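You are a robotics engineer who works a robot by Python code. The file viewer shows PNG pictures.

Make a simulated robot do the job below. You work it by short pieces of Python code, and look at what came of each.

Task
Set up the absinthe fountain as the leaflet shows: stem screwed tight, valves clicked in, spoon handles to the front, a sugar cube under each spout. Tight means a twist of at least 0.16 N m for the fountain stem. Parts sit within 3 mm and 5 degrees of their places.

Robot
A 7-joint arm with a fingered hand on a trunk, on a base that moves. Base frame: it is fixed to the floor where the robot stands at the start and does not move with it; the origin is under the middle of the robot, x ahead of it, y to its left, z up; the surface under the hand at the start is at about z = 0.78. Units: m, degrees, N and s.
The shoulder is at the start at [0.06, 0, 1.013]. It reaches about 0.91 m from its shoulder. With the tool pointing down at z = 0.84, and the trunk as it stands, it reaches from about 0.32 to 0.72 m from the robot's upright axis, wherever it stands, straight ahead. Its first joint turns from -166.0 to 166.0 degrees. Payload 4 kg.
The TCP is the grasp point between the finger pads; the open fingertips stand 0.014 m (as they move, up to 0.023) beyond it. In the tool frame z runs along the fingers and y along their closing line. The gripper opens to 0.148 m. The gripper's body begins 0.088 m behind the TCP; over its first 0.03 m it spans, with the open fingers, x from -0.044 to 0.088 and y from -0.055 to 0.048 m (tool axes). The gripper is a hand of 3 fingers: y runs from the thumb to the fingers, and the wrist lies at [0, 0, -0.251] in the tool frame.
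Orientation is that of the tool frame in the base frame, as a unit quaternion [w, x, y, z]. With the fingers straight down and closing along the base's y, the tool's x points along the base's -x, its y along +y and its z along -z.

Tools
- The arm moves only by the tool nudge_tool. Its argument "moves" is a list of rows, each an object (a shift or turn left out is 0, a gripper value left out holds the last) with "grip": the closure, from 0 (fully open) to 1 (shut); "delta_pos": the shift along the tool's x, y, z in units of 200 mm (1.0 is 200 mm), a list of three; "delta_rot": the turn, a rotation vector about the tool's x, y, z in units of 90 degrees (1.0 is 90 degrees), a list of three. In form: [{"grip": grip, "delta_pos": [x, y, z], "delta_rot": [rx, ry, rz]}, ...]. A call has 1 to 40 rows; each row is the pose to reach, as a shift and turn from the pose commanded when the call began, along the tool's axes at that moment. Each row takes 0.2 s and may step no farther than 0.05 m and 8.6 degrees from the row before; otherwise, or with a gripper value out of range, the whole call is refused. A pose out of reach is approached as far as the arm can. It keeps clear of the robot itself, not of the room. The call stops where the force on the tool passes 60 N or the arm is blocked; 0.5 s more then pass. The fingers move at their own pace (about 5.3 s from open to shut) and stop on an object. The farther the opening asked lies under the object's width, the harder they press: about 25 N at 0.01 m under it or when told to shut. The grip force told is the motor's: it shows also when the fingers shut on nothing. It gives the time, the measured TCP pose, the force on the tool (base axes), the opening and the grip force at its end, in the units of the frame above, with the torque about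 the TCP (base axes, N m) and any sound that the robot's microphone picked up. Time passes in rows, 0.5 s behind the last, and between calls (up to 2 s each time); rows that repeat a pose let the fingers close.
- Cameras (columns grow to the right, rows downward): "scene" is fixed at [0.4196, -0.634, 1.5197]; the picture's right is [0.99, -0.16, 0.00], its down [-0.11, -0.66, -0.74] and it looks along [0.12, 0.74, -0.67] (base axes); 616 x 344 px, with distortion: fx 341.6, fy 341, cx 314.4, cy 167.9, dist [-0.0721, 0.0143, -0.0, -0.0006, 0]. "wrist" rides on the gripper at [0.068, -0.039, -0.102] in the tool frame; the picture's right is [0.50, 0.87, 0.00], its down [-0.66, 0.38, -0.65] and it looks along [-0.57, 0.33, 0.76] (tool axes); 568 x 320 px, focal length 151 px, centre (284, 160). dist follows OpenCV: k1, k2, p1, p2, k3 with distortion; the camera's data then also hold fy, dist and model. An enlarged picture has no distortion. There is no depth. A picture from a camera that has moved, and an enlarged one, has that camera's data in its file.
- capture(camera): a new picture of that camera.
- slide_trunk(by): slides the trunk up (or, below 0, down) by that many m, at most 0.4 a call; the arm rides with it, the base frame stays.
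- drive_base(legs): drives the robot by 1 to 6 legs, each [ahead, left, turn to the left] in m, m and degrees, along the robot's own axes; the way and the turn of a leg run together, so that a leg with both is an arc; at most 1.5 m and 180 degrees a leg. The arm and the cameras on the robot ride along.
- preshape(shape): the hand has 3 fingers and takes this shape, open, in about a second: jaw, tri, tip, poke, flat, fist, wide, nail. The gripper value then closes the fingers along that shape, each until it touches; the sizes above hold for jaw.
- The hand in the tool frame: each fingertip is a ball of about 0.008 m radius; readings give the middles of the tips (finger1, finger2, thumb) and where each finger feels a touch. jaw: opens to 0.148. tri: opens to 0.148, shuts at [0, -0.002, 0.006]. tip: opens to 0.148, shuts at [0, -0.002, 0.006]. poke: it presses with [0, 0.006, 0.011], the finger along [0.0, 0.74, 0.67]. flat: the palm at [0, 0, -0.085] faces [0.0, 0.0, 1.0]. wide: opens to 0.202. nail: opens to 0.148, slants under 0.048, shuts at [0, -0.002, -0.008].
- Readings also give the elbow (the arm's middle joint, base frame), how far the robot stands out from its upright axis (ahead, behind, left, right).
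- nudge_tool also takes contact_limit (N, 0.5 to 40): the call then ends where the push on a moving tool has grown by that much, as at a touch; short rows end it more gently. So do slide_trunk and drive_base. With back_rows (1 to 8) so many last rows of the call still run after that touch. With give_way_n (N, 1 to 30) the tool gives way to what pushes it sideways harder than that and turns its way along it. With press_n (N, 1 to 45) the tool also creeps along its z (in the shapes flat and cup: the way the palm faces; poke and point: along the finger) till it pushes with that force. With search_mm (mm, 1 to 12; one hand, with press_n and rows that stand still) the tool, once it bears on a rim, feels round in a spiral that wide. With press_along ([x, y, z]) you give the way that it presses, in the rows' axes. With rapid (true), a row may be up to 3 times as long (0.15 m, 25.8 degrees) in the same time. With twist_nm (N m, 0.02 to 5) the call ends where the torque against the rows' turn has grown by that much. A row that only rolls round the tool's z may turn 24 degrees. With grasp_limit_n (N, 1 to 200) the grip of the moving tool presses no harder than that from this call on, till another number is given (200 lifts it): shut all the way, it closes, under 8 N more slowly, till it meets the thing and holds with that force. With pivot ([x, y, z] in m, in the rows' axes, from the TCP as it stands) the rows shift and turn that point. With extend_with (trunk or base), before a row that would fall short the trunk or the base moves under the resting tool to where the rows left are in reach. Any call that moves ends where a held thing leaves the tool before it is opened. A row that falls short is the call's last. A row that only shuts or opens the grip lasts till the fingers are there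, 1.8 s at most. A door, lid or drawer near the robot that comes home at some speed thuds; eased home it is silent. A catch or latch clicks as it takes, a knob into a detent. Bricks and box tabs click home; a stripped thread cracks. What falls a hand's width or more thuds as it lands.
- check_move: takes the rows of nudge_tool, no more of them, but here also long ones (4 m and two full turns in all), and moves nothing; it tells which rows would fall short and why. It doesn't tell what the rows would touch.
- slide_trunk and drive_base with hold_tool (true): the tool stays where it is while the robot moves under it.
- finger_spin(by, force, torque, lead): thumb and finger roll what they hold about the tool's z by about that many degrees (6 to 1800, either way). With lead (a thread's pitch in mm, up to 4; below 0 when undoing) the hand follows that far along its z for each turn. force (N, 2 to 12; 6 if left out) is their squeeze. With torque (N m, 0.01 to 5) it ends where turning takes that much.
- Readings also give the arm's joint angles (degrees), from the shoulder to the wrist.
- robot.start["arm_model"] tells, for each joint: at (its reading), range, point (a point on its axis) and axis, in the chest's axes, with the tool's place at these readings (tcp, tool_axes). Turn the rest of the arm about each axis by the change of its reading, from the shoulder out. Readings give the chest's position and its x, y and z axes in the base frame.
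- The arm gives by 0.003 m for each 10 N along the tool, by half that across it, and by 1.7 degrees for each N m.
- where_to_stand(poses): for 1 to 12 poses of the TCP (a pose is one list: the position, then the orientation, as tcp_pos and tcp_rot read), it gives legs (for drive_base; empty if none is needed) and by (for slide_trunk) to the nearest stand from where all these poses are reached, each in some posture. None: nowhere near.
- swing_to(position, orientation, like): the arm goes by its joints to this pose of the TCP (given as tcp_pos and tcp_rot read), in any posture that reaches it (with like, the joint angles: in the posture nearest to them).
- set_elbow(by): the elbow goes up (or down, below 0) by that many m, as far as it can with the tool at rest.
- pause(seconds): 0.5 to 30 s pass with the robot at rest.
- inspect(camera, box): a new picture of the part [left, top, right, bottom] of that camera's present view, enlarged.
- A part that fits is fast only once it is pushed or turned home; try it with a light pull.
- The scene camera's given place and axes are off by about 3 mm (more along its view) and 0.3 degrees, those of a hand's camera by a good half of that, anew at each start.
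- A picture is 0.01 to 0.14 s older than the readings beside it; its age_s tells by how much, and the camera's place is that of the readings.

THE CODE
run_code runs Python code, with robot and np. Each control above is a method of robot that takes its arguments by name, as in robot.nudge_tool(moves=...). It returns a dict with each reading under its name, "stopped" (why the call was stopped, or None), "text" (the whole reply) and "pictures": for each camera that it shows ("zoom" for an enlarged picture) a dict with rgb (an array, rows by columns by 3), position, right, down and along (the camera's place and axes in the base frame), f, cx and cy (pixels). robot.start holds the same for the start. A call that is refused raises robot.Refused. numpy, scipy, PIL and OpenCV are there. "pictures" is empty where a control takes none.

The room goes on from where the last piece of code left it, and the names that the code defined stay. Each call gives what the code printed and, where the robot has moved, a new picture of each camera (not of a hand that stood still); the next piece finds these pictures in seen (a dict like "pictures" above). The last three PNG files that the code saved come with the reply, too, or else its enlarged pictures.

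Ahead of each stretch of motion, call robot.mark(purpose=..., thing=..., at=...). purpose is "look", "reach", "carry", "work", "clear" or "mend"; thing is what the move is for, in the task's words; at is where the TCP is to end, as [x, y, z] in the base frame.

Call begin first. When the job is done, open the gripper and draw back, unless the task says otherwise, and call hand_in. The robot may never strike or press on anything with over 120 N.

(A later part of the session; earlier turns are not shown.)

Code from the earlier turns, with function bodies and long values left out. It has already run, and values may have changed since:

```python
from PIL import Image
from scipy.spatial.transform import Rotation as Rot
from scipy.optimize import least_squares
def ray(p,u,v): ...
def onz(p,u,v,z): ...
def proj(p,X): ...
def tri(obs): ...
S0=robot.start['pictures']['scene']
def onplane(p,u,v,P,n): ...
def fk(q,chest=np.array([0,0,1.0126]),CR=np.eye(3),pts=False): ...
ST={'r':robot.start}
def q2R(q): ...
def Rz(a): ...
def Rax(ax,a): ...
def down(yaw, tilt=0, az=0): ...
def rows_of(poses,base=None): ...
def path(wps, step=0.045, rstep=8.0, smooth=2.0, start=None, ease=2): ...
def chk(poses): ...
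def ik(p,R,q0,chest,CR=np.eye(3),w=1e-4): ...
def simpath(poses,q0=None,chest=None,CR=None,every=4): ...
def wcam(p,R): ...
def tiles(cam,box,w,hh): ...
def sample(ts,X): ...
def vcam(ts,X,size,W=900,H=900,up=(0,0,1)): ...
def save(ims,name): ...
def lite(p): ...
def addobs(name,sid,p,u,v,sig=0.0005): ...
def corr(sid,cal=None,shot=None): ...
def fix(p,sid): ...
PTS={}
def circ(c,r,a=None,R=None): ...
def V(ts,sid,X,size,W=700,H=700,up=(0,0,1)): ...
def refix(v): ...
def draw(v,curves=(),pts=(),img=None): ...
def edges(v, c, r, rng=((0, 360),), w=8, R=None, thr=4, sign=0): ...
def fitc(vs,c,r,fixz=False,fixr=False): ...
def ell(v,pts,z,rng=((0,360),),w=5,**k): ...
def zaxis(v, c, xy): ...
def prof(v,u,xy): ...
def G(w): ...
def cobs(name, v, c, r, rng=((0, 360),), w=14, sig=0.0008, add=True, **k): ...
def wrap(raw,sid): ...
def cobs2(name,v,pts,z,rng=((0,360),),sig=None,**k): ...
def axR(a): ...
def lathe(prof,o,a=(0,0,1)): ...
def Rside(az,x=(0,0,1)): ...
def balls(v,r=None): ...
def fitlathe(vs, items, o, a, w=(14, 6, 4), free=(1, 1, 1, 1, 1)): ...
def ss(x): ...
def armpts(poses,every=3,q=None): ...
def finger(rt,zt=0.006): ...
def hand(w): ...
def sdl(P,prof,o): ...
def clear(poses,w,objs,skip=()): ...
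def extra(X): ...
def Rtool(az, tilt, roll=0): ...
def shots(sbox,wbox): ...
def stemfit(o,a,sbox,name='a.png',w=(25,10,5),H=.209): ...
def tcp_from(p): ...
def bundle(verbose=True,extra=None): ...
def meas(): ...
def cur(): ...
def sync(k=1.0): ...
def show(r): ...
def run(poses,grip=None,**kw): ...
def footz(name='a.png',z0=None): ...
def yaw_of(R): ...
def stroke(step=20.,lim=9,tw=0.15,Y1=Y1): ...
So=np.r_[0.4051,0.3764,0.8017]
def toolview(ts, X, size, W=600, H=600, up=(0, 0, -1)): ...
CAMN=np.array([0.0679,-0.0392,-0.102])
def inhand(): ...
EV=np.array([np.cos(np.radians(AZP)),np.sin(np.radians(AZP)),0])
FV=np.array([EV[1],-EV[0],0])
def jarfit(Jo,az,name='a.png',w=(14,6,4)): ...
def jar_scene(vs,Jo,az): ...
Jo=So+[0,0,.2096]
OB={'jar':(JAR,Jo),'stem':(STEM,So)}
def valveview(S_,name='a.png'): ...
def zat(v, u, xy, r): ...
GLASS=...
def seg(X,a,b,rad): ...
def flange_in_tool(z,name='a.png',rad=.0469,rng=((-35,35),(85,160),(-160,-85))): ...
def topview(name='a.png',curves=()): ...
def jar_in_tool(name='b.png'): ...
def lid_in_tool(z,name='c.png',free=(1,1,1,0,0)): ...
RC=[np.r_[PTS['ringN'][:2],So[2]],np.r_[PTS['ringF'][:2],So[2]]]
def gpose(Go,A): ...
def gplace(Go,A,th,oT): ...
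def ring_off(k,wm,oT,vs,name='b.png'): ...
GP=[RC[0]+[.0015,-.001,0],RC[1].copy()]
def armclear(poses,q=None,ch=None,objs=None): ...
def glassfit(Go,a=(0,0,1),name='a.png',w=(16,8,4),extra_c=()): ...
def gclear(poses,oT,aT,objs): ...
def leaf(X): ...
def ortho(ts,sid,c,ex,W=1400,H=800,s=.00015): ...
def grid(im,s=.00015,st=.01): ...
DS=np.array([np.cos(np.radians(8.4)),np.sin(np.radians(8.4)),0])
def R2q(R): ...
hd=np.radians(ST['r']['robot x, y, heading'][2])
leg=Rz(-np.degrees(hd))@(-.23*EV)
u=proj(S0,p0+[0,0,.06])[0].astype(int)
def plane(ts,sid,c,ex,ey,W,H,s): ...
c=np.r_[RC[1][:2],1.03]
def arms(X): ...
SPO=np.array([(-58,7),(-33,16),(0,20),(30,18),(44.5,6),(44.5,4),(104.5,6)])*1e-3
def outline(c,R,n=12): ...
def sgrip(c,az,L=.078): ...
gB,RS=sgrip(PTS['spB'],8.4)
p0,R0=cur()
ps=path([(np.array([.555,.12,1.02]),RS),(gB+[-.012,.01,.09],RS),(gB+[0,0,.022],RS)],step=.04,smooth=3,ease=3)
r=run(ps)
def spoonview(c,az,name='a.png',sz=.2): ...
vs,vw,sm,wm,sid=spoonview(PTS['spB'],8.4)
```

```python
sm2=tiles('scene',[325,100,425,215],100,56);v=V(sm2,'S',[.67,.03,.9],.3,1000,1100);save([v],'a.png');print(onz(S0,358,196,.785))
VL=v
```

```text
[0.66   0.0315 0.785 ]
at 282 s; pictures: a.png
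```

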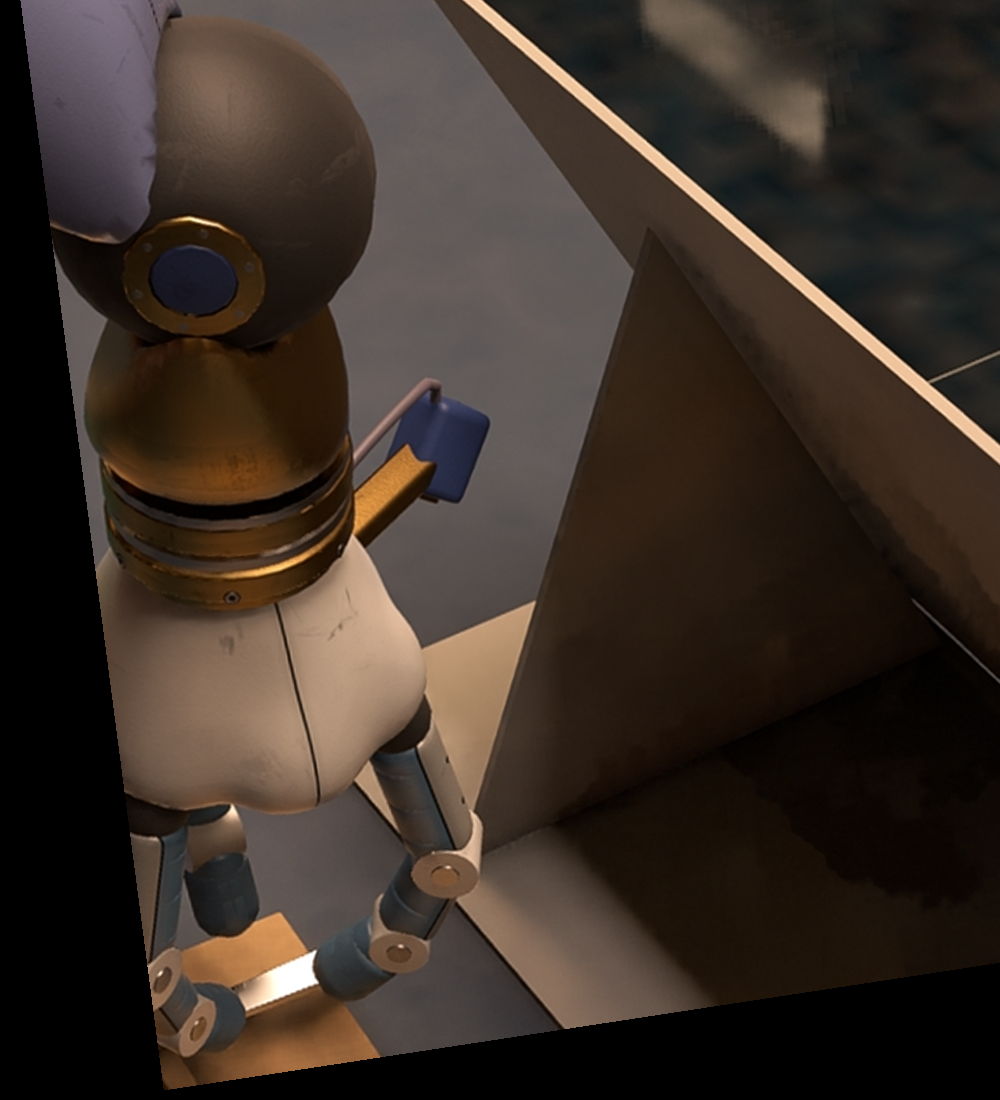

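```python
def leaf(X):
    a=np.array([.625,.108,.7817])+.016*FV;t=np.array([.673,.121,1.045]);e=-EV;u=(t-a);u=u-e*(u@e);L=np.linalg.norm(u);u/=L
    q=X-a;s=np.clip(q@e,0,.425);h=np.clip(q@u,0,L);return np.linalg.norm(q-s[:,None]*e-h[:,None]*u,axis=1)
OB['leaf']=(leaf,None)
from scipy.ndimage import map_coordinates,gaussian_filter
def segs_spoon():
    S=[]
    for s in(1,-1):
        P=SPO*[1,s]
        for i in (0,1,2,3,5): S.append((P[i],P[i+1]))
    S+=[(SPO[0],SPO[0]*[1,-1]),(SPO[-1],SPO[-1]*[1,-1])]
    for x in(-.022,0,.022):
        for y in(-.009,0,.009):
            Q=np.array([(x-.008,y-.0012),(x+.008,y-.0012),(x+.008,y+.0012),(x-.008,y+.0012)])
            for i in range(4): S.append((Q[i],Q[(i+1)%4]))
    return [(np.r_[a,0],np.r_[b,0]) for a,b in S]
def fitpoly(views,SEG,c,R,free=(1,1,1,1,1,1),ws=(9,5,3),ds=.0015,thr=2.,wt=None):
    X=[];T=[]
    for a,b in SEG:
        L=np.linalg.norm(b-a);n=max(2,int(L/ds));t=(np.arange(n)+1)/(n+1);X+=list(a+t[:,None]*(b-a));T+=[(b-a)/L]*n
    X=np.array(X);T=np.array(T);c=np.array(c,float);free=np.array(free,float)
    ims=[gaussian_filter(v['rgb'].astype(float),(1,1,0)) for v in views]
    for w in ws:
        D=[]
        for v,im in zip(views,ims):
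            U=proj(v,c+X@R.T);Tt=proj(v,c+(X+T*1e-4)@R.T)-U;Tt/=np.linalg.norm(Tt,axis=1)[:,None];N=np.c_[-Tt[:,1],Tt[:,0]]
            s=np.arange(-w-1,w+1.01,.25);P=U[:,None]+s[None,:,None]*N[:,None]
            I=np.mean([np.stack([map_coordinates(im[...,k],[P[...,1]+o*Tt[:,1:2],P[...,0]+o*Tt[:,0:1]],order=1) for k in range(3)],-1) for o in(-2,0,2)],0)
            g=np.linalg.norm(I[:,8:]-I[:,:-8],axis=2)/2;j=g.argmax(1);ok=(g.max(1)>thr)&(j>0)&(j<g.shape[1]-1)
            D.append((ok,U+s[4:-4][j][:,None]*N,N))
        def mk(x): x=x*free;return c+R@x[:3],R@Rot.from_rotvec(x[3:]*20).as_matrix()
        def f(x):
            cc,RR=mk(x);return np.concatenate([x*30]+[(((proj(v,cc+X@RR.T)-E)*N).sum(1))[ok] for v,(ok,E,N) in zip(views,D)])
        s_=least_squares(f,np.zeros(6),loss='cauchy',f_scale=1.2,x_scale=1e-3);c,R=mk(s_.x)
    print('  fit med px',np.median(np.abs(s_.fun)).round(2),[int(d[0].sum()) for d in D],'of',len(X));return c,R,[d[1][d[0]] for d in D]
SS=segs_spoon();p0,R0=cur();Rm=meas()[1]
cS,RS_,E=fitpoly([vs],SS,PTS['spB'],Rz(8.4),free=(1,1,0,0,0,1),ws=(4,3));print(cS,np.degrees(np.arctan2(RS_[1,0],RS_[0,0])))
c0=Rm.T@(PTS['spB']+[0,0,.001]-p0)
cT,RT,E2=fitpoly([vw],SS,c0,Rm.T@Rz(8.4),free=(1,1,1,0,0,1));print(cT,'tcp implied',cS-Rm@cT,'cur',p0,np.degrees(np.arctan2((Rm@RT)[1,0],(Rm@RT)[0,0])))
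c6,R6,_=fitpoly([vw],SS,cT,RT,ws=(4,3));print(c6,Rm@R6[:,2])
Image.fromarray(np.vstack([draw(vs,[outline(cS,RS_)],E[0]),draw(vw,[outline(cT,RT)],E2[0])])).save('a.png')
print(wm[0]['position']-Rm@CAMN)
```

```text
fit med px 0.58 [403] of 455
[ 0.5003 -0.027   0.801 ] 8.607158063333848
  fit med px 0.38 [397] of 455
[-0.076  -0.002   0.0224] tcp implied [ 0.5761 -0.0205  0.8231] cur [ 0.5776 -0.02    0.8257] 8.398989840173817
  fit med px 0.38 [396] of 455
[-0.0761 -0.002   0.0225] [0.0001 0.0043 1.    ]
[ 0.5762 -0.0204  0.823 ]
at 282 s; pictures: a.png
```

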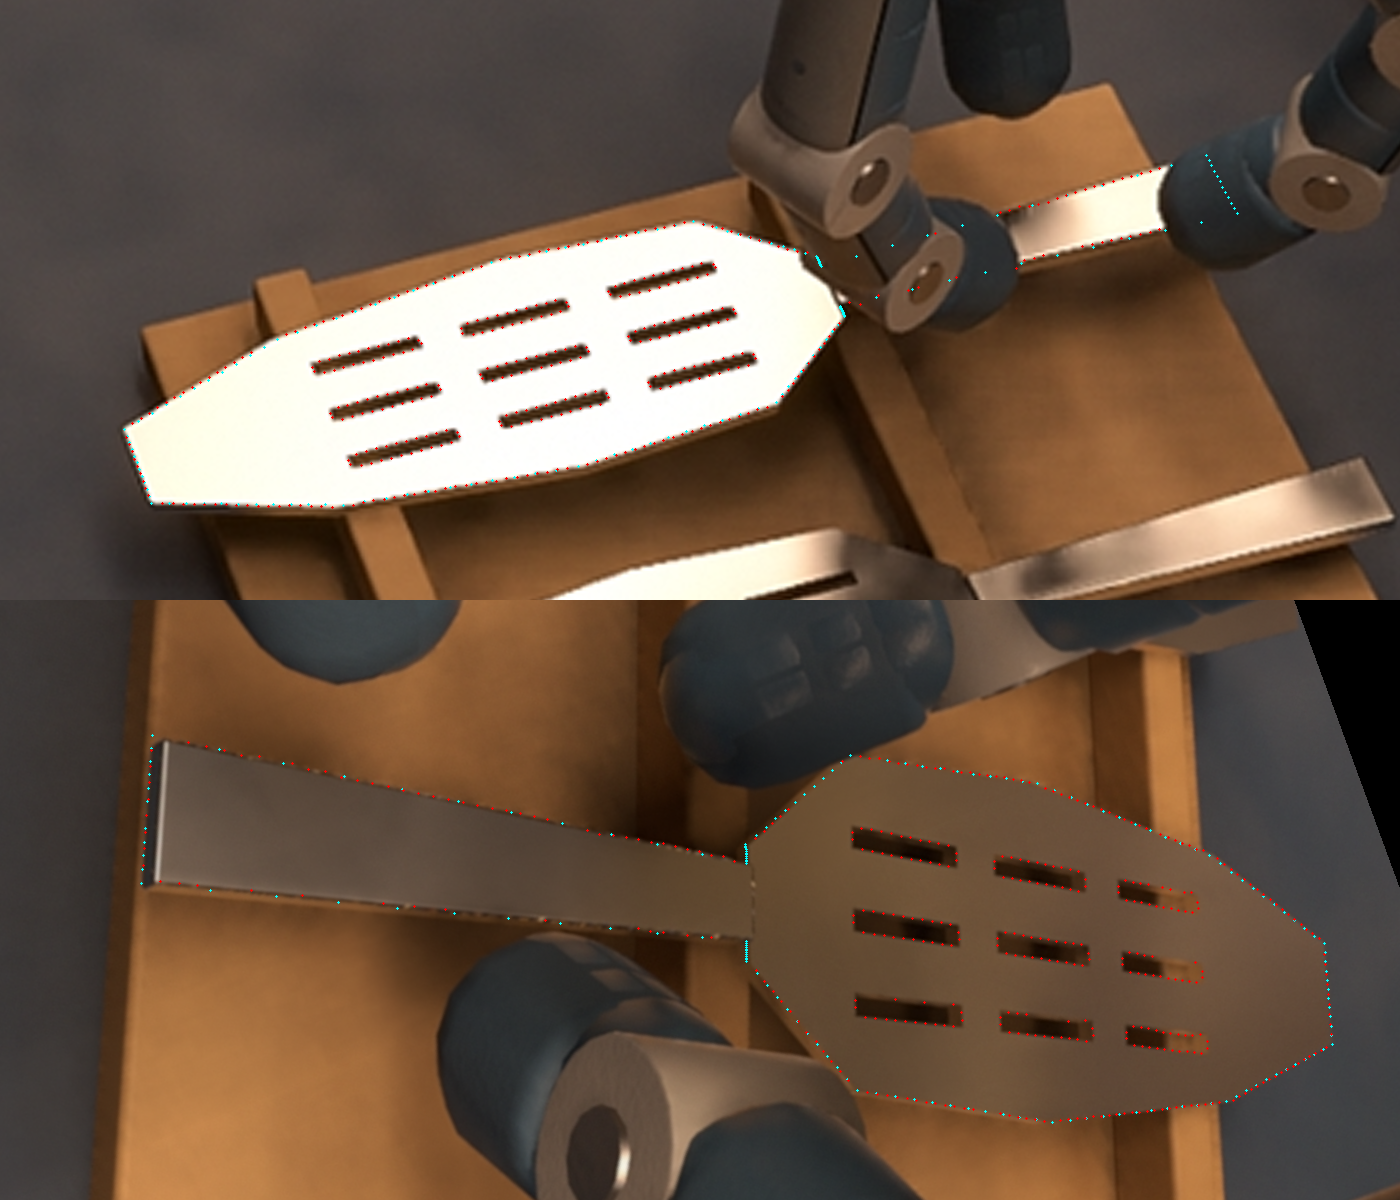

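```python
ST['cmd']=(cS-Rm@cT,cur()[1]);PTS['spB']=cS
p0,R0=cur();g=p0+R0@[.003,.0003,.0181]
r=run(path([(p0+R0@[.003,.0003,.007],R0),(g,R0)],step=.005,smooth=1,ease=1),contact_limit=2.5)
if not r['stopped']:
    p0,R0=cur();r=run([[p0,R0,G(.008)]],grasp_limit_n=12)
vs,vw,sm,wm,sid=spoonview(PTS['spB'],8.5,'b.png')
def sfit(vw,cT,RT,ws=(25,14,8,4,3)):
    cT,RT,E=fitpoly([vw],SS,cT,RT,ws=ws);Rm=meas()[1];Rw=Rm@RT
    print('slot in tool',cT,'handle top at grip',cT+RT[:,0]*(-cT[0]/RT[0,0]),'| world',cur()[0]+Rm@cT,'az',np.degrees(np.arctan2(Rw[1,0],Rw[0,0])).round(2),'pitch(handle up)',np.degrees(np.arcsin(Rw[2,0])).round(2),'roll',np.degrees(np.arcsin(Rw[2,1])).round(2));return cT,RT,E[0]
cT,RT,E=sfit(vw,cT-[.003,.0003,.0181],RT)
Image.fromarray(np.vstack([draw(vs,[outline(cS,RS_)]),draw(vw,[outline(cT,RT)],E)])).save('b.png')
```

```text
stopped: None; time_s: 283.2; tcp_pos: [0.5806, -0.0195, 0.805]; tcp_rot: [-0.003, 0.998, 0.056, -0.001]; force: [-0.1, 0.0, 0.0]; torque: [-0.02, -0.02, 0.02]; grip_width: 0.0283; grip_force: 0.0; fingertips: [[0.0187, 0.0109, 0.007], [-0.0179, 0.0112, 0.0059], [-0.0004, -0.0214, 0.006]]; joint angles: [22.7, 64.9, 0.2, 70.1, -0.1, 45.1, 61.3]; joints allow a turn about the tool's z of: [140.0, -260.0]
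   meas-cmd mm [1.5 1.  0. ]
stopped: None; time_s: 284.5; tcp_pos: [0.5806, -0.0195, 0.8052]; tcp_rot: [-0.003, 0.998, 0.056, -0.001]; force: [-0.2, 0.0, -0.6]; mean force: [0.02, -0.23, 0.02]; torque: [0.02, 0.01, 0.01]; grip_width: 0.0139; grip_force: 11.5; fingertips: [[0.0049, 0.0071, 0.0032], [-0.0062, 0.0068, 0.0027], [-0.0005, -0.014, 0.0054]]; touch: [[0.0044, 0.0028, 0.0036], [-0.0052, 0.0028, 0.0031], [0.0002, -0.0092, 0.0051]]; joint angles: [22.7, 64.9, 0.2, 70.2, -0.1, 45.0, 61.3]; joints allow a turn about the tool's z of: [140.0, -260.0]
   meas-cmd mm [1.1 0.7 0.2]
  fit med px 0.54 [349] of 455
slot in tool [-0.0786 -0.0022  0.0036] handle top at grip [ 0.     -0.0034  0.0058] | world [ 0.5014 -0.0266  0.8016] az 7.32 pitch(handle up) -1.74 roll -7.41
at 285 s; pictures: scene, wrist, b.png
```

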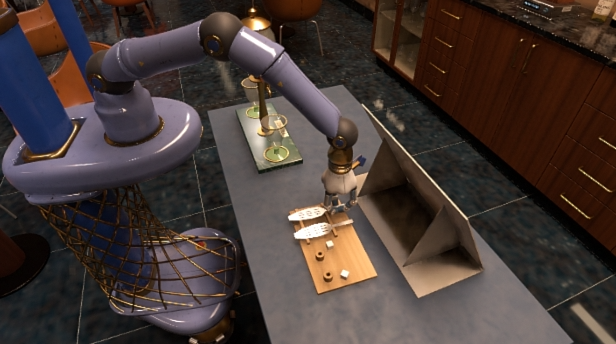

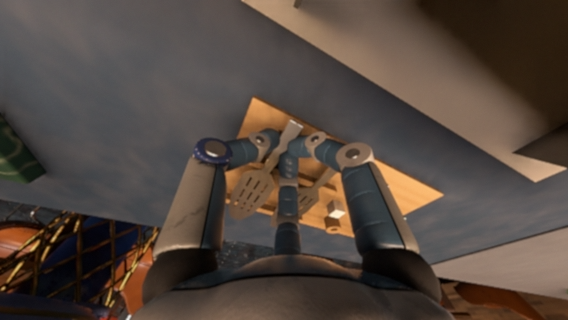

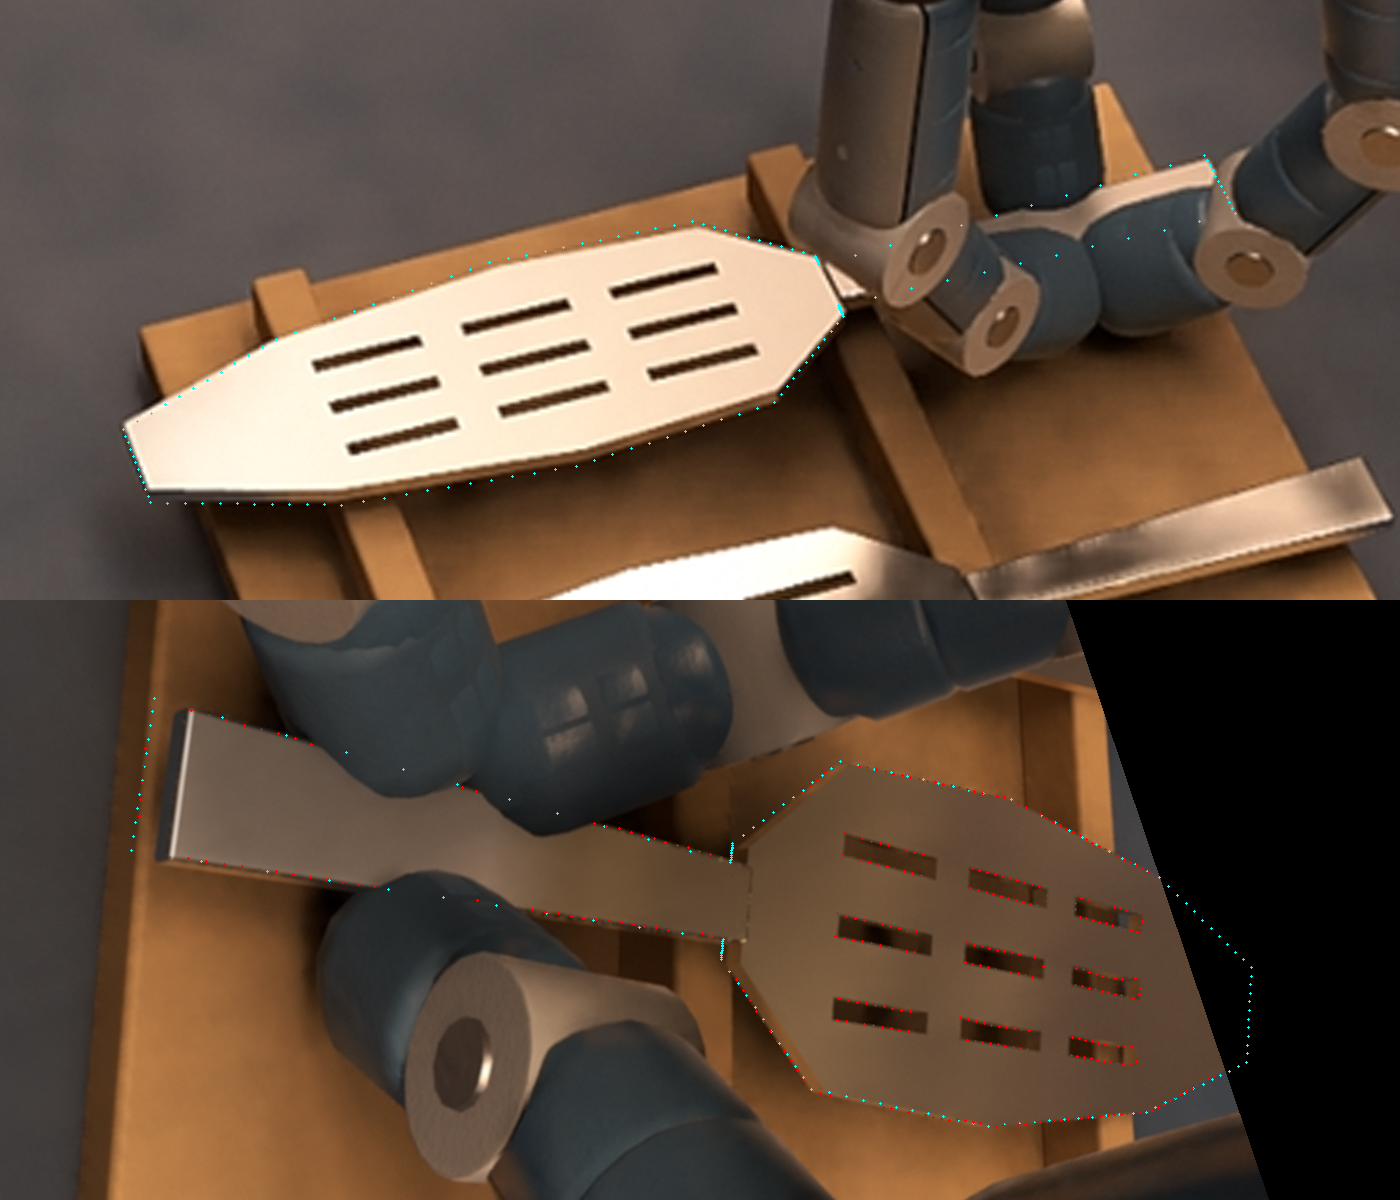

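```python
def toT(v,p,R):
    q=dict(v);q['position']=R.T@(np.array(v['position'])-p)
    for k in('right','down','along'): q[k]=R.T@np.array(v[k])
    return q
SPO[-1,0]=.104;SPO[4,0]=SPO[5,0]=.044;SS=segs_spoon();SS+=[SS[11]]*3+[(np.array([.044,-.004,0]),np.array([.044,.004,0]))]
def inhand(cT,RT,name='a.png',ws=(25,14,8,4,3),extra=(),sz=.1):
    p0,R0=cur();Rm=meas()[1];cw=p0+Rm@(cT+.02*RT[:,0]);u=proj(S0,cw)[0].astype(int)
    sm,wm,sid=shots([u[0]-50,max(0,u[1]-32),u[0]+50,max(0,u[1]-32)+56],[175,95,345,240])
    vs=V(sm,'S',cw,sz,1400,600);vw=toolview(wm,cT+.04*RT[:,0],.075,1400,700,up=(0,1,0))
    best=None
    for dp in(0,3,-3):
        Rr=RT@Rot.from_rotvec([0,np.radians(dp),0]).as_matrix();c,R,E=fitpoly([vw],SS,cT,Rr,ws=ws)
        if best is None or len(E[0])>len(best[2][0]): best=(c,R,E)
    cT,RT,E=sfit(vw,best[0],best[1],(3,))
    Image.fromarray(np.vstack([draw(vs,[outline(p0+Rm@cT,Rm@RT)]+list(extra)),draw(vw,[outline(cT,RT)]+[(e-p0)@Rm for e in extra],E)])).save(name);return cT,RT,vs,vw,sm,wm
cT,RT,vs,vw,sm,wm=inhand(cT,RT,ws=(14,8,4,3))
```

```text
fit med px 0.52 [387] of 484
  fit med px 0.52 [378] of 484
  fit med px 0.52 [434] of 484
  fit med px 0.51 [434] of 484
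slot in tool [-0.0801 -0.0021  0.0038] handle top at grip [ 0.     -0.0038  0.0043] | world [ 0.4999 -0.0269  0.8014] az 7.64 pitch(handle up) -0.44 roll -7.27
at 285 s; pictures: a.png
```

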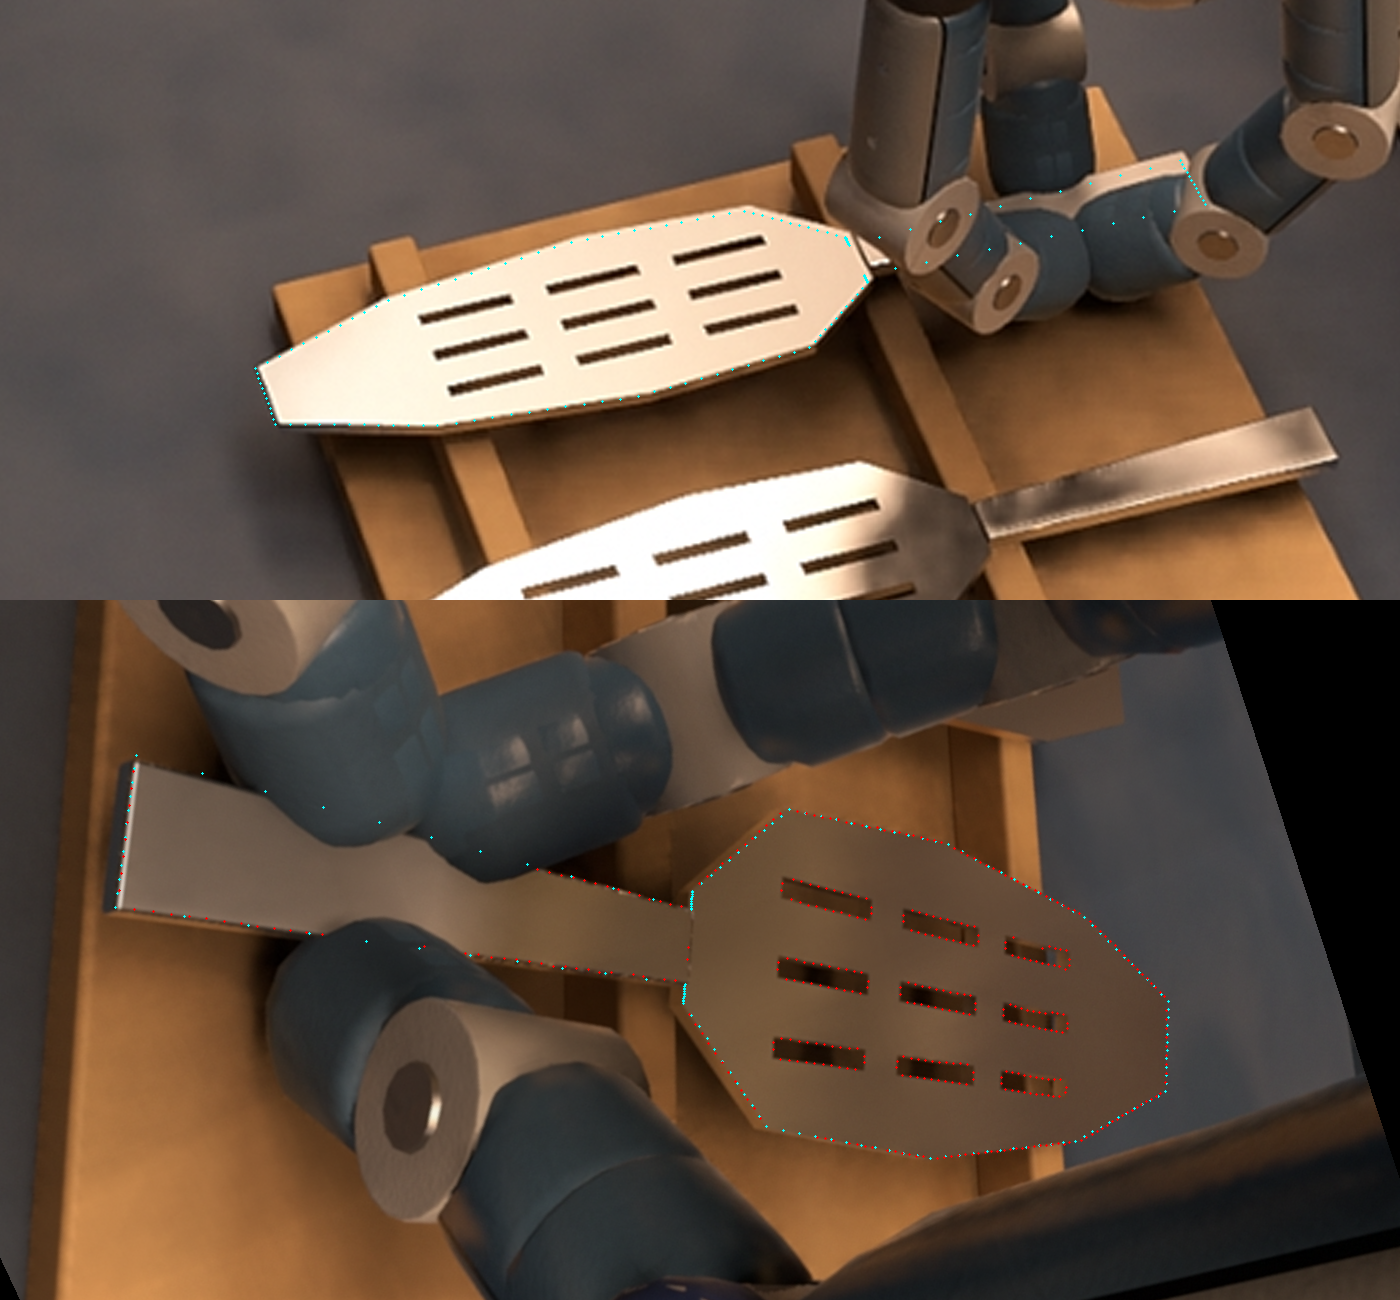

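```python
robot.mark(purpose='carry',thing='spoon',at=(RC[1]+.08*FV+[0,0,.137]).tolist())
p0,R0=cur();r=run(path([(p0+[0,0,.014],R0)],step=.004,ease=2))
cT,RT,vs,vw,sm,wm=inhand(cT,RT)
```

```text
stopped: None; time_s: 286.2; tcp_pos: [0.5793, -0.0193, 0.8201]; tcp_rot: [-0.002, 0.998, 0.056, -0.001]; force: [-0.1, -0.5, 0.5]; torque: [-0.03, -0.01, 0.01]; grip_width: 0.0117; grip_force: 10.5; fingertips: [[0.0061, 0.006, 0.0027], [-0.0082, 0.0056, 0.0047], [0.0006, -0.015, 0.0059]]; touch: [[0.0059, 0.0013, 0.0038], [-0.0058, 0.0012, 0.0038], [0.0, -0.0096, 0.0055]]; joint angles: [22.7, 63.0, 0.2, 71.1, 0.0, 46.0, 61.3]; joints allow a turn about the tool's z of: [140.0, -260.0]
   meas-cmd mm [-0.5  0.7  1.1]
  fit med px 0.27 [69] of 484
  fit med px 0.63 [112] of 484
  fit med px 0.28 [81] of 484
  fit med px 0.61 [113] of 484
slot in tool [-0.0873 -0.0021  0.0129] handle top at grip [0.     0.0003 0.023 ] | world [ 0.4927 -0.0275  0.8065] az 4.91 pitch(handle up) -6.69 roll -2.31
at 286 s; pictures: scene, wrist, a.png
```

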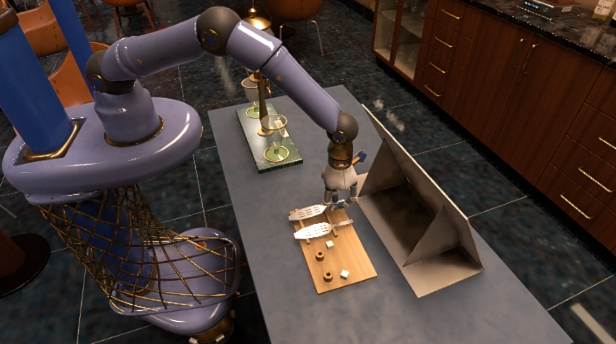

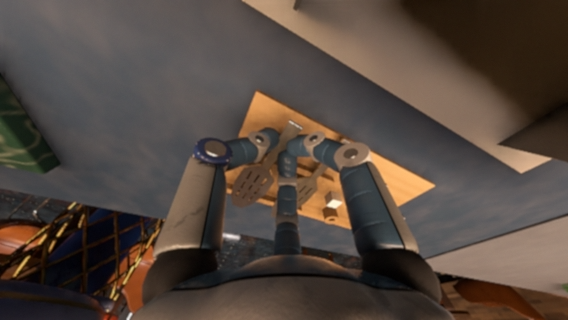

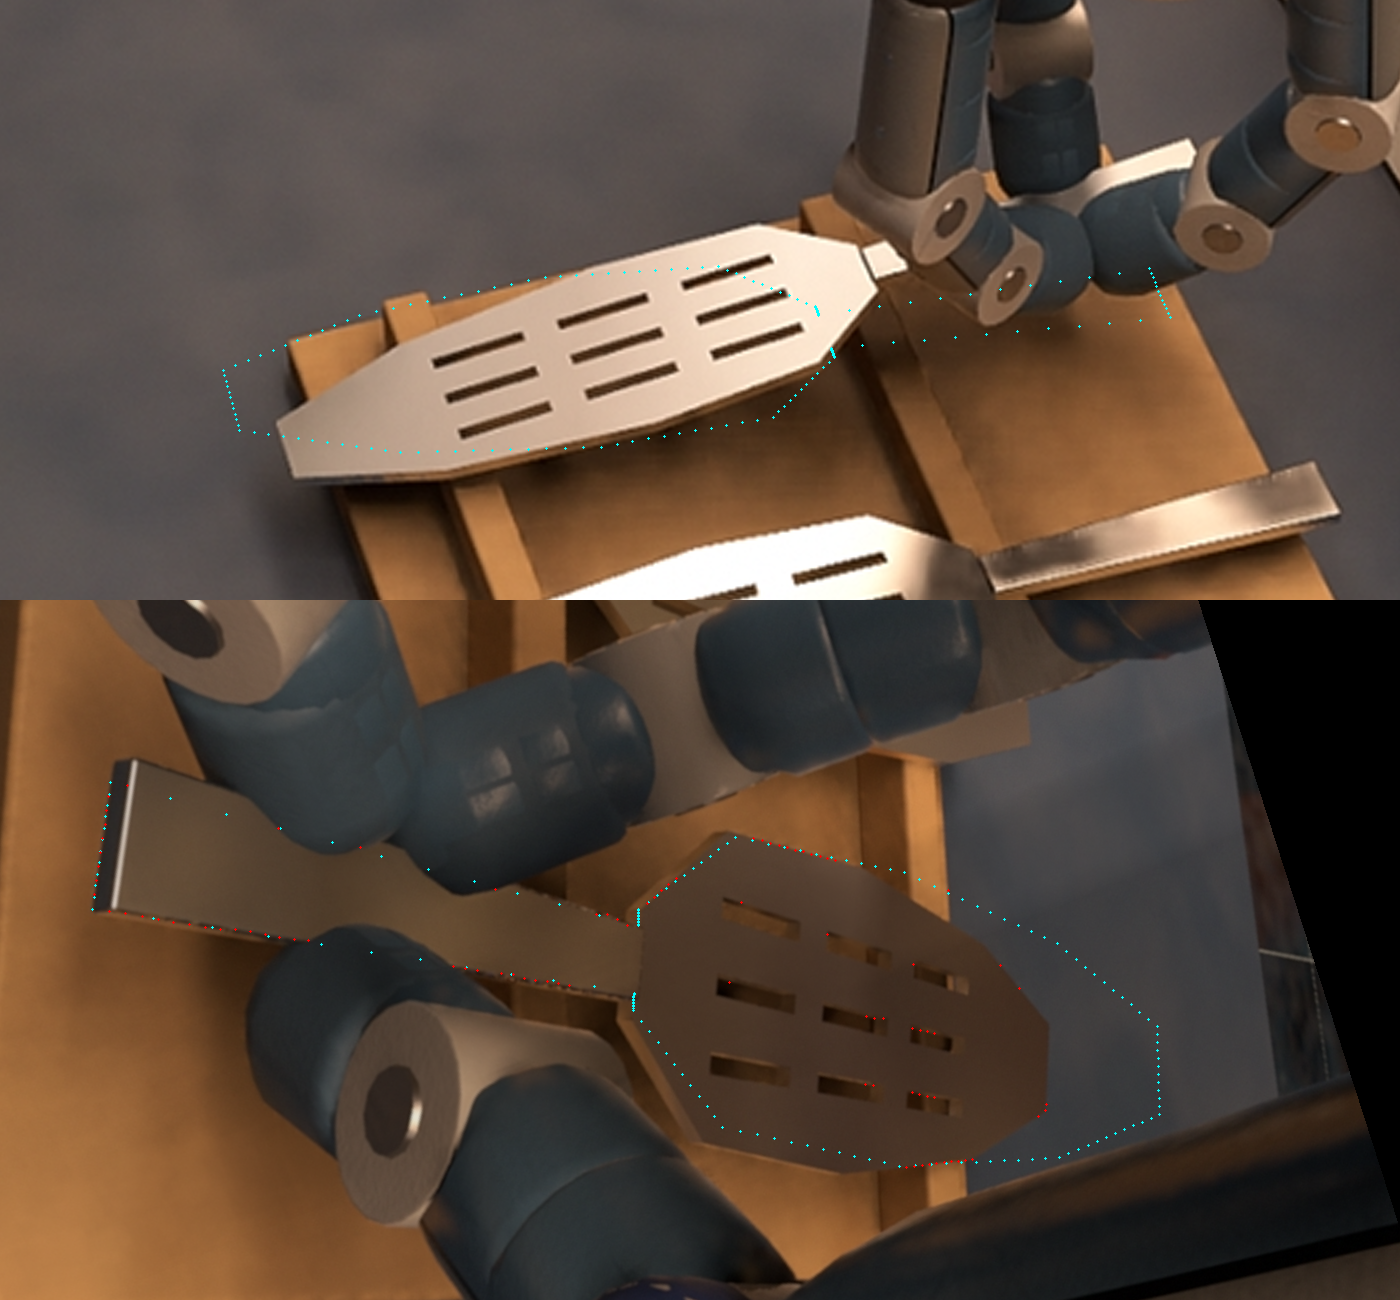

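```python
def inhand(cT,RT,name='a.png',ws=(14,8,4,3),extra=(),sz=.1,dps=(0,2,-2,4)):
    p0,R0=cur();Rm=meas()[1];cw=p0+Rm@(cT+.02*RT[:,0]);u=proj(S0,cw)[0].astype(int)
    sm,wm,sid=shots([u[0]-50,max(0,u[1]-32),u[0]+50,max(0,u[1]-32)+56],[175,95,345,240])
    vs=V(sm,'S',cw,sz,1400,600);vw=toolview(wm,cT+.04*RT[:,0],.075,1400,700,up=(0,1,0))
    best=None;g=cT+RT[:,0]*(-cT[0]/RT[0,0])
    import io,contextlib
    with contextlib.redirect_stdout(io.StringIO()):
      for dp in dps:
        Q=Rot.from_rotvec([0,np.radians(dp),0]).as_matrix();c,R,E=fitpoly([vw],SS,g+Q@(cT-g),Q@RT,ws=ws,thr=1.2)
        if best is None or len(E[0])>len(best[2][0]): best=(c,R,E)
    cT,RT,E=sfit(vw,best[0],best[1],(3,))
    Image.fromarray(np.vstack([draw(vs,[outline(p0+Rm@cT,Rm@RT)]+list(extra)),draw(vw,[outline(cT,RT)]+[(e-p0)@Rm for e in extra],E)])).save(name);return cT,RT,vs,vw,sm,wm
Rm=meas()[1]
cT,RT,vs,vw,sm,wm=inhand(np.array([-.0801,-.0021,.0038]),Rm.T@Rz(7.6)@Rax([1,0,0],-7.3),dps=(3,4,5,6,7,8,9))
```

```text
fit med px 0.5 [407] of 484
slot in tool [-0.0795 -0.0036  0.0144] handle top at grip [ 0.     -0.005   0.0047] | world [ 0.5002 -0.0251  0.8051] az 7.41 pitch(handle up) 6.86 roll -7.4
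at 286 s; pictures: a.png
```

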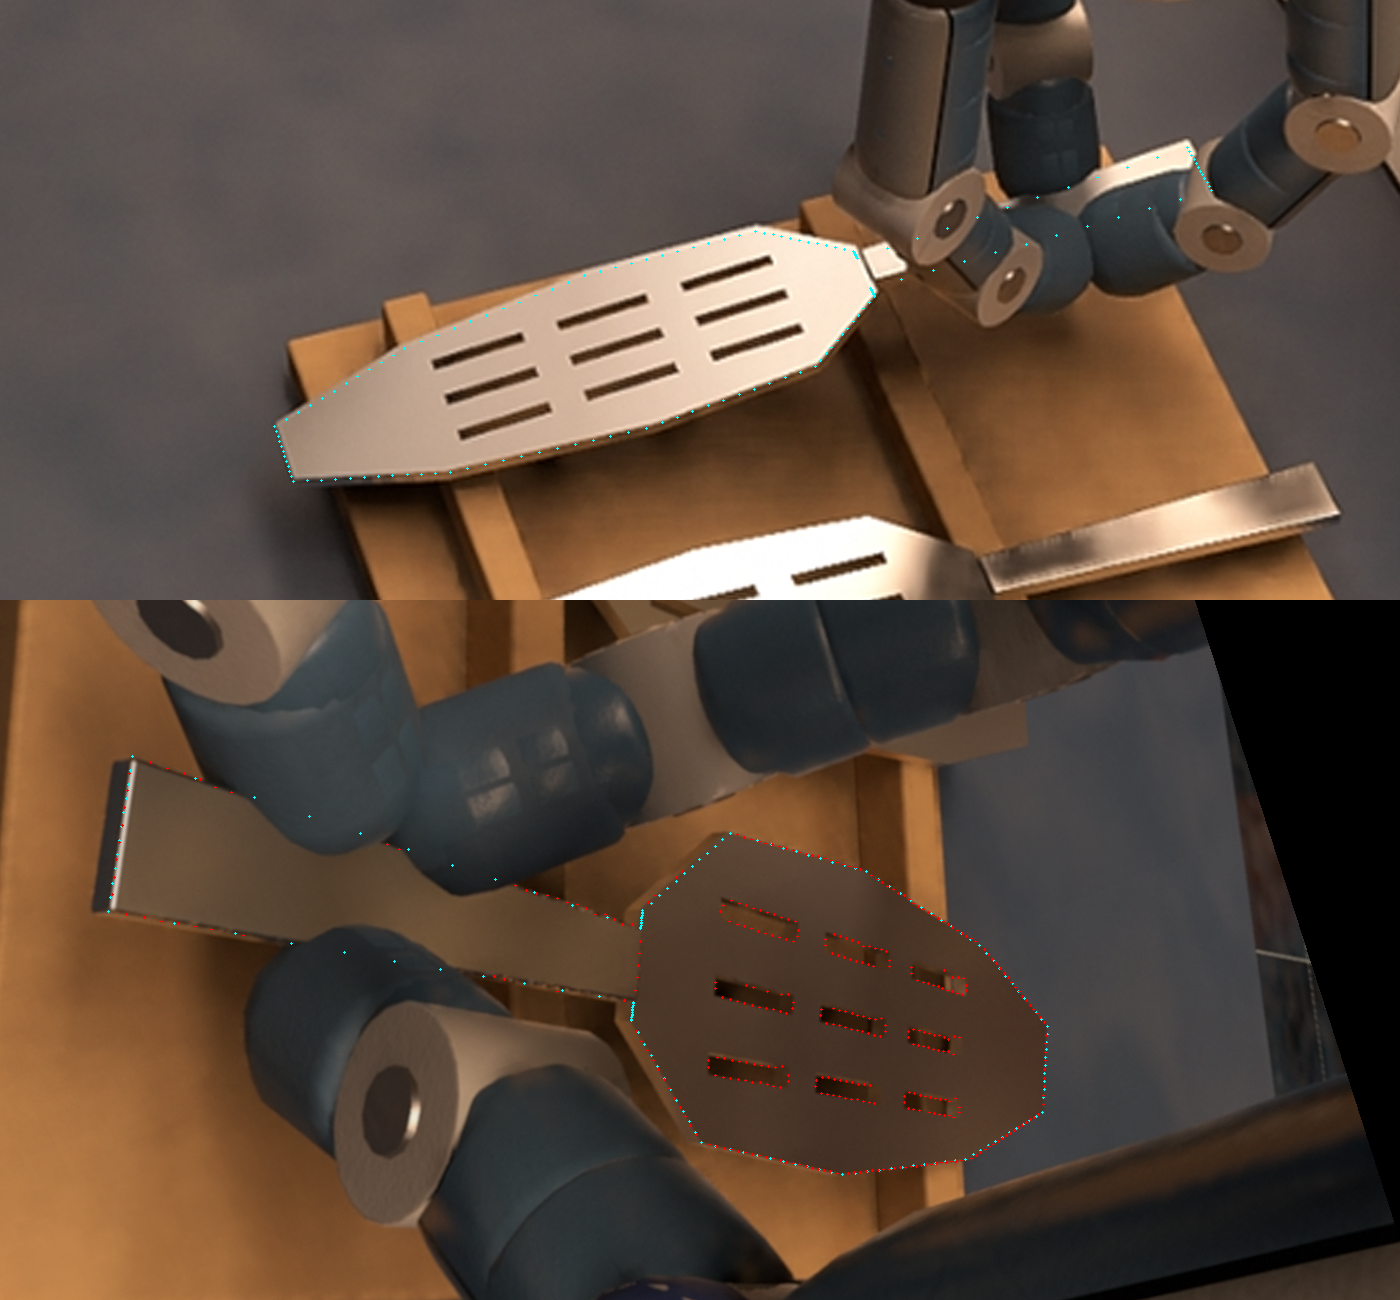

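```python
p0,R0=cur();r=run(path([(p0+[0,0,.016],R0)],step=.004,ease=2))
cT,RT,vs,vw,sm,wm=inhand(cT,RT,dps=(0,1,2,3,4,5,6,7,8,9))
```

```text
stopped: None; time_s: 288.1; tcp_pos: [0.5808, -0.0189, 0.8365]; tcp_rot: [-0.002, 0.998, 0.056, -0.001]; force: [-0.5, 0.1, 0.3]; torque: [-0.03, 0.01, -0.01]; grip_width: 0.0133; grip_force: 12.3; fingertips: [[0.0069, 0.006, 0.0048], [-0.0076, 0.0052, 0.0028], [0.0006, -0.015, 0.0059]]; touch: [[0.006, 0.0003, 0.0038], [-0.0072, 0.0009, 0.0086], [0.0003, -0.0102, 0.0056]]; joint angles: [22.6, 61.2, 0.1, 71.6, 0.1, 47.3, 61.2]; joints allow a turn about the tool's z of: [140.0, -260.0]
   meas-cmd mm [1.1 1.  1.2]
  fit med px 0.51 [373] of 484
slot in tool [-0.0767 -0.0005  0.0264] handle top at grip [ 0.     -0.0047  0.0059] | world [ 0.5036 -0.0276  0.8093] az 9.55 pitch(handle up) 14.88 roll -0.58
at 288 s; pictures: scene, wrist, a.png
```

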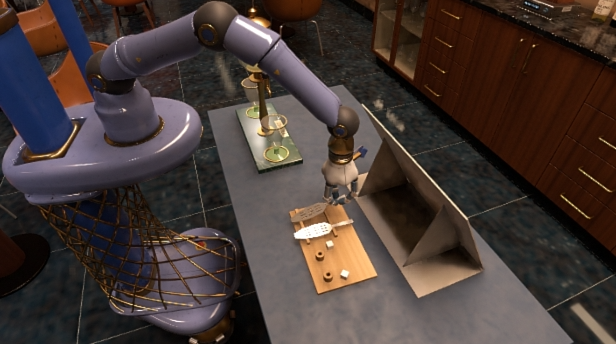

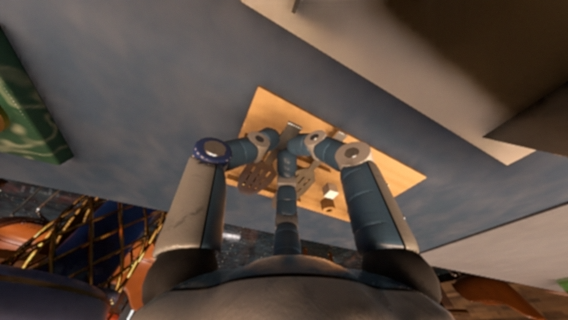

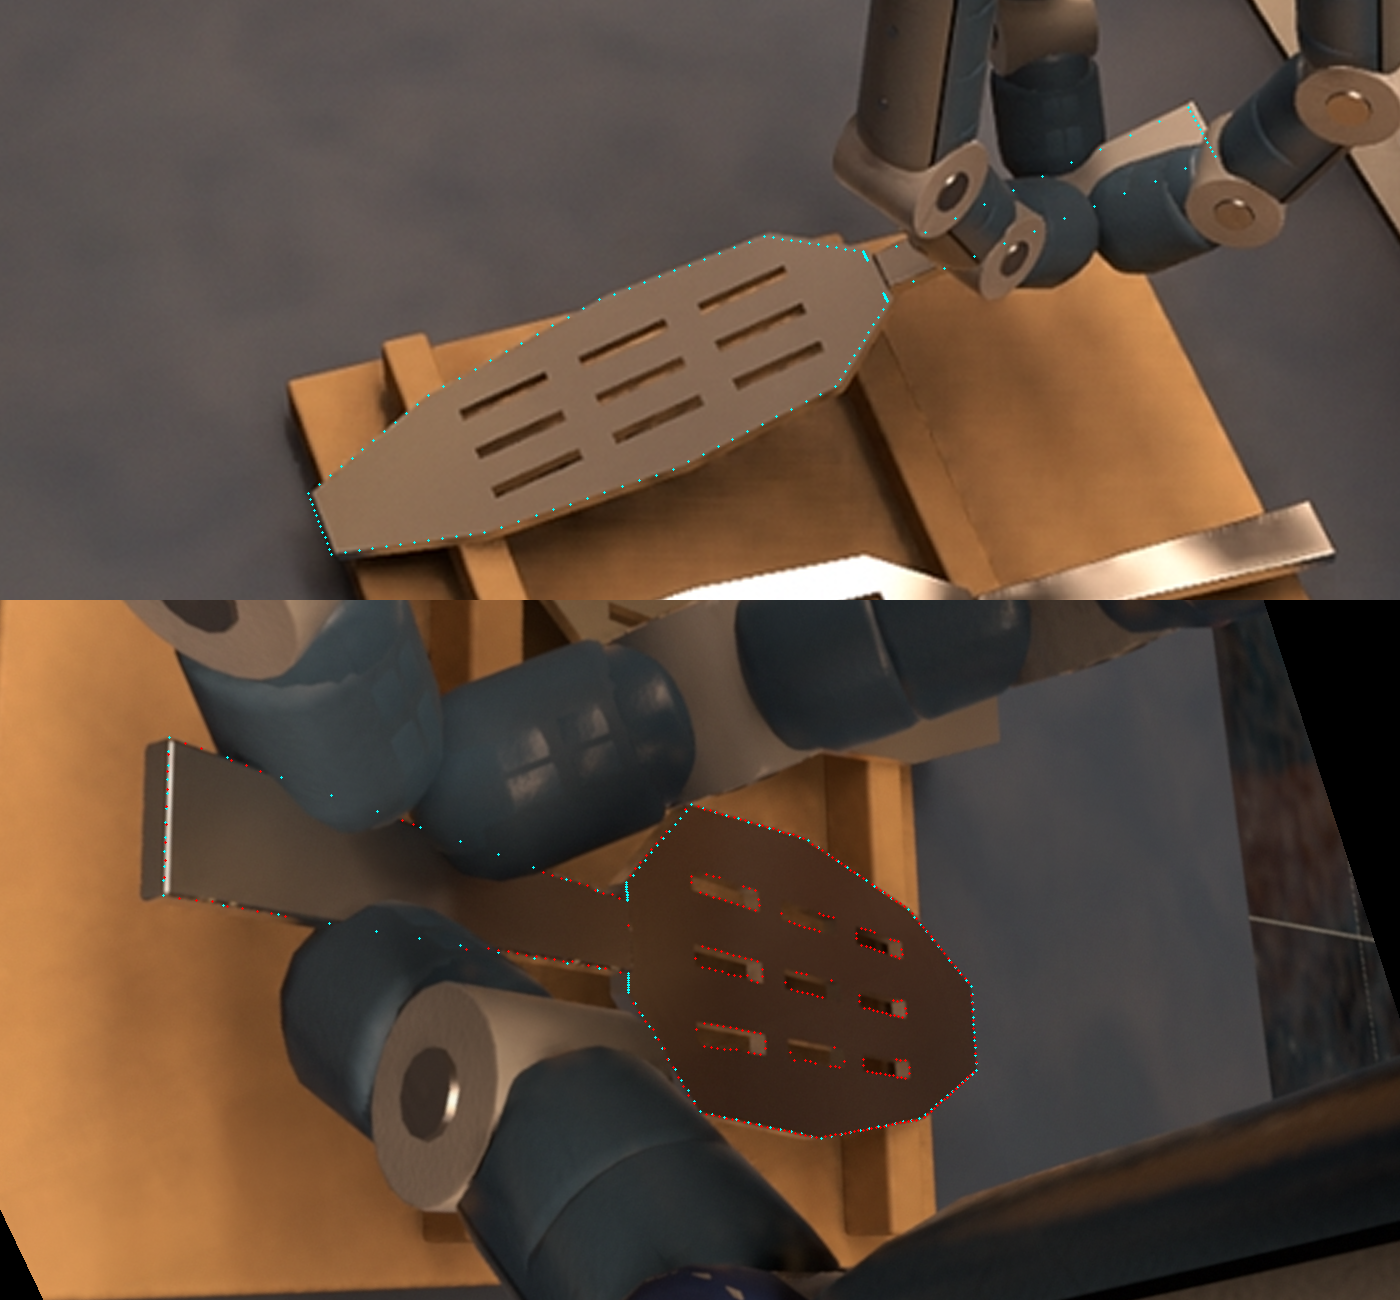

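```python
p0,R0=cur()
robot.mark(purpose='mend',thing='spoon',at=(p0-[0,0,.029]).tolist())
r=run(path([(p0-[0,0,.029],R0)],step=.005,ease=2),contact_limit=2.5)
cT,RT,vs,vw,sm,wm=inhand(cT,RT,dps=(-12,-13,-14,-15,-16))
```

```text
stopped: None; time_s: 290.1; tcp_pos: [0.5798, -0.0189, 0.8078]; tcp_rot: [-0.002, 0.998, 0.056, -0.002]; force: [-0.6, 0.4, 2.4]; torque: [-0.03, 0.04, -0.01]; grip_width: 0.013; grip_force: 4.9; fingertips: [[0.0062, 0.0067, 0.0047], [-0.0083, 0.0061, 0.0039], [-0.0002, -0.0133, 0.0054]]; touch: [[0.0051, 0.0025, 0.0105], [-0.0066, 0.0033, 0.0086], [0.0, -0.0082, 0.0085]]; joint angles: [22.4, 64.6, -0.1, 70.4, 0.3, 45.2, 61.2]; joints allow a turn about the tool's z of: [140.0, -260.0]
   meas-cmd mm [-0.1  0.7  1.2]
  fit med px 0.83 [168] of 484
slot in tool [-0.0784 -0.0018  0.0031] handle top at grip [ 0.     -0.0035  0.0066] | world [ 0.5018 -0.0264  0.8041] az 7.63 pitch(handle up) -2.76 roll 13.56
at 290 s; pictures: scene, wrist, a.png
```

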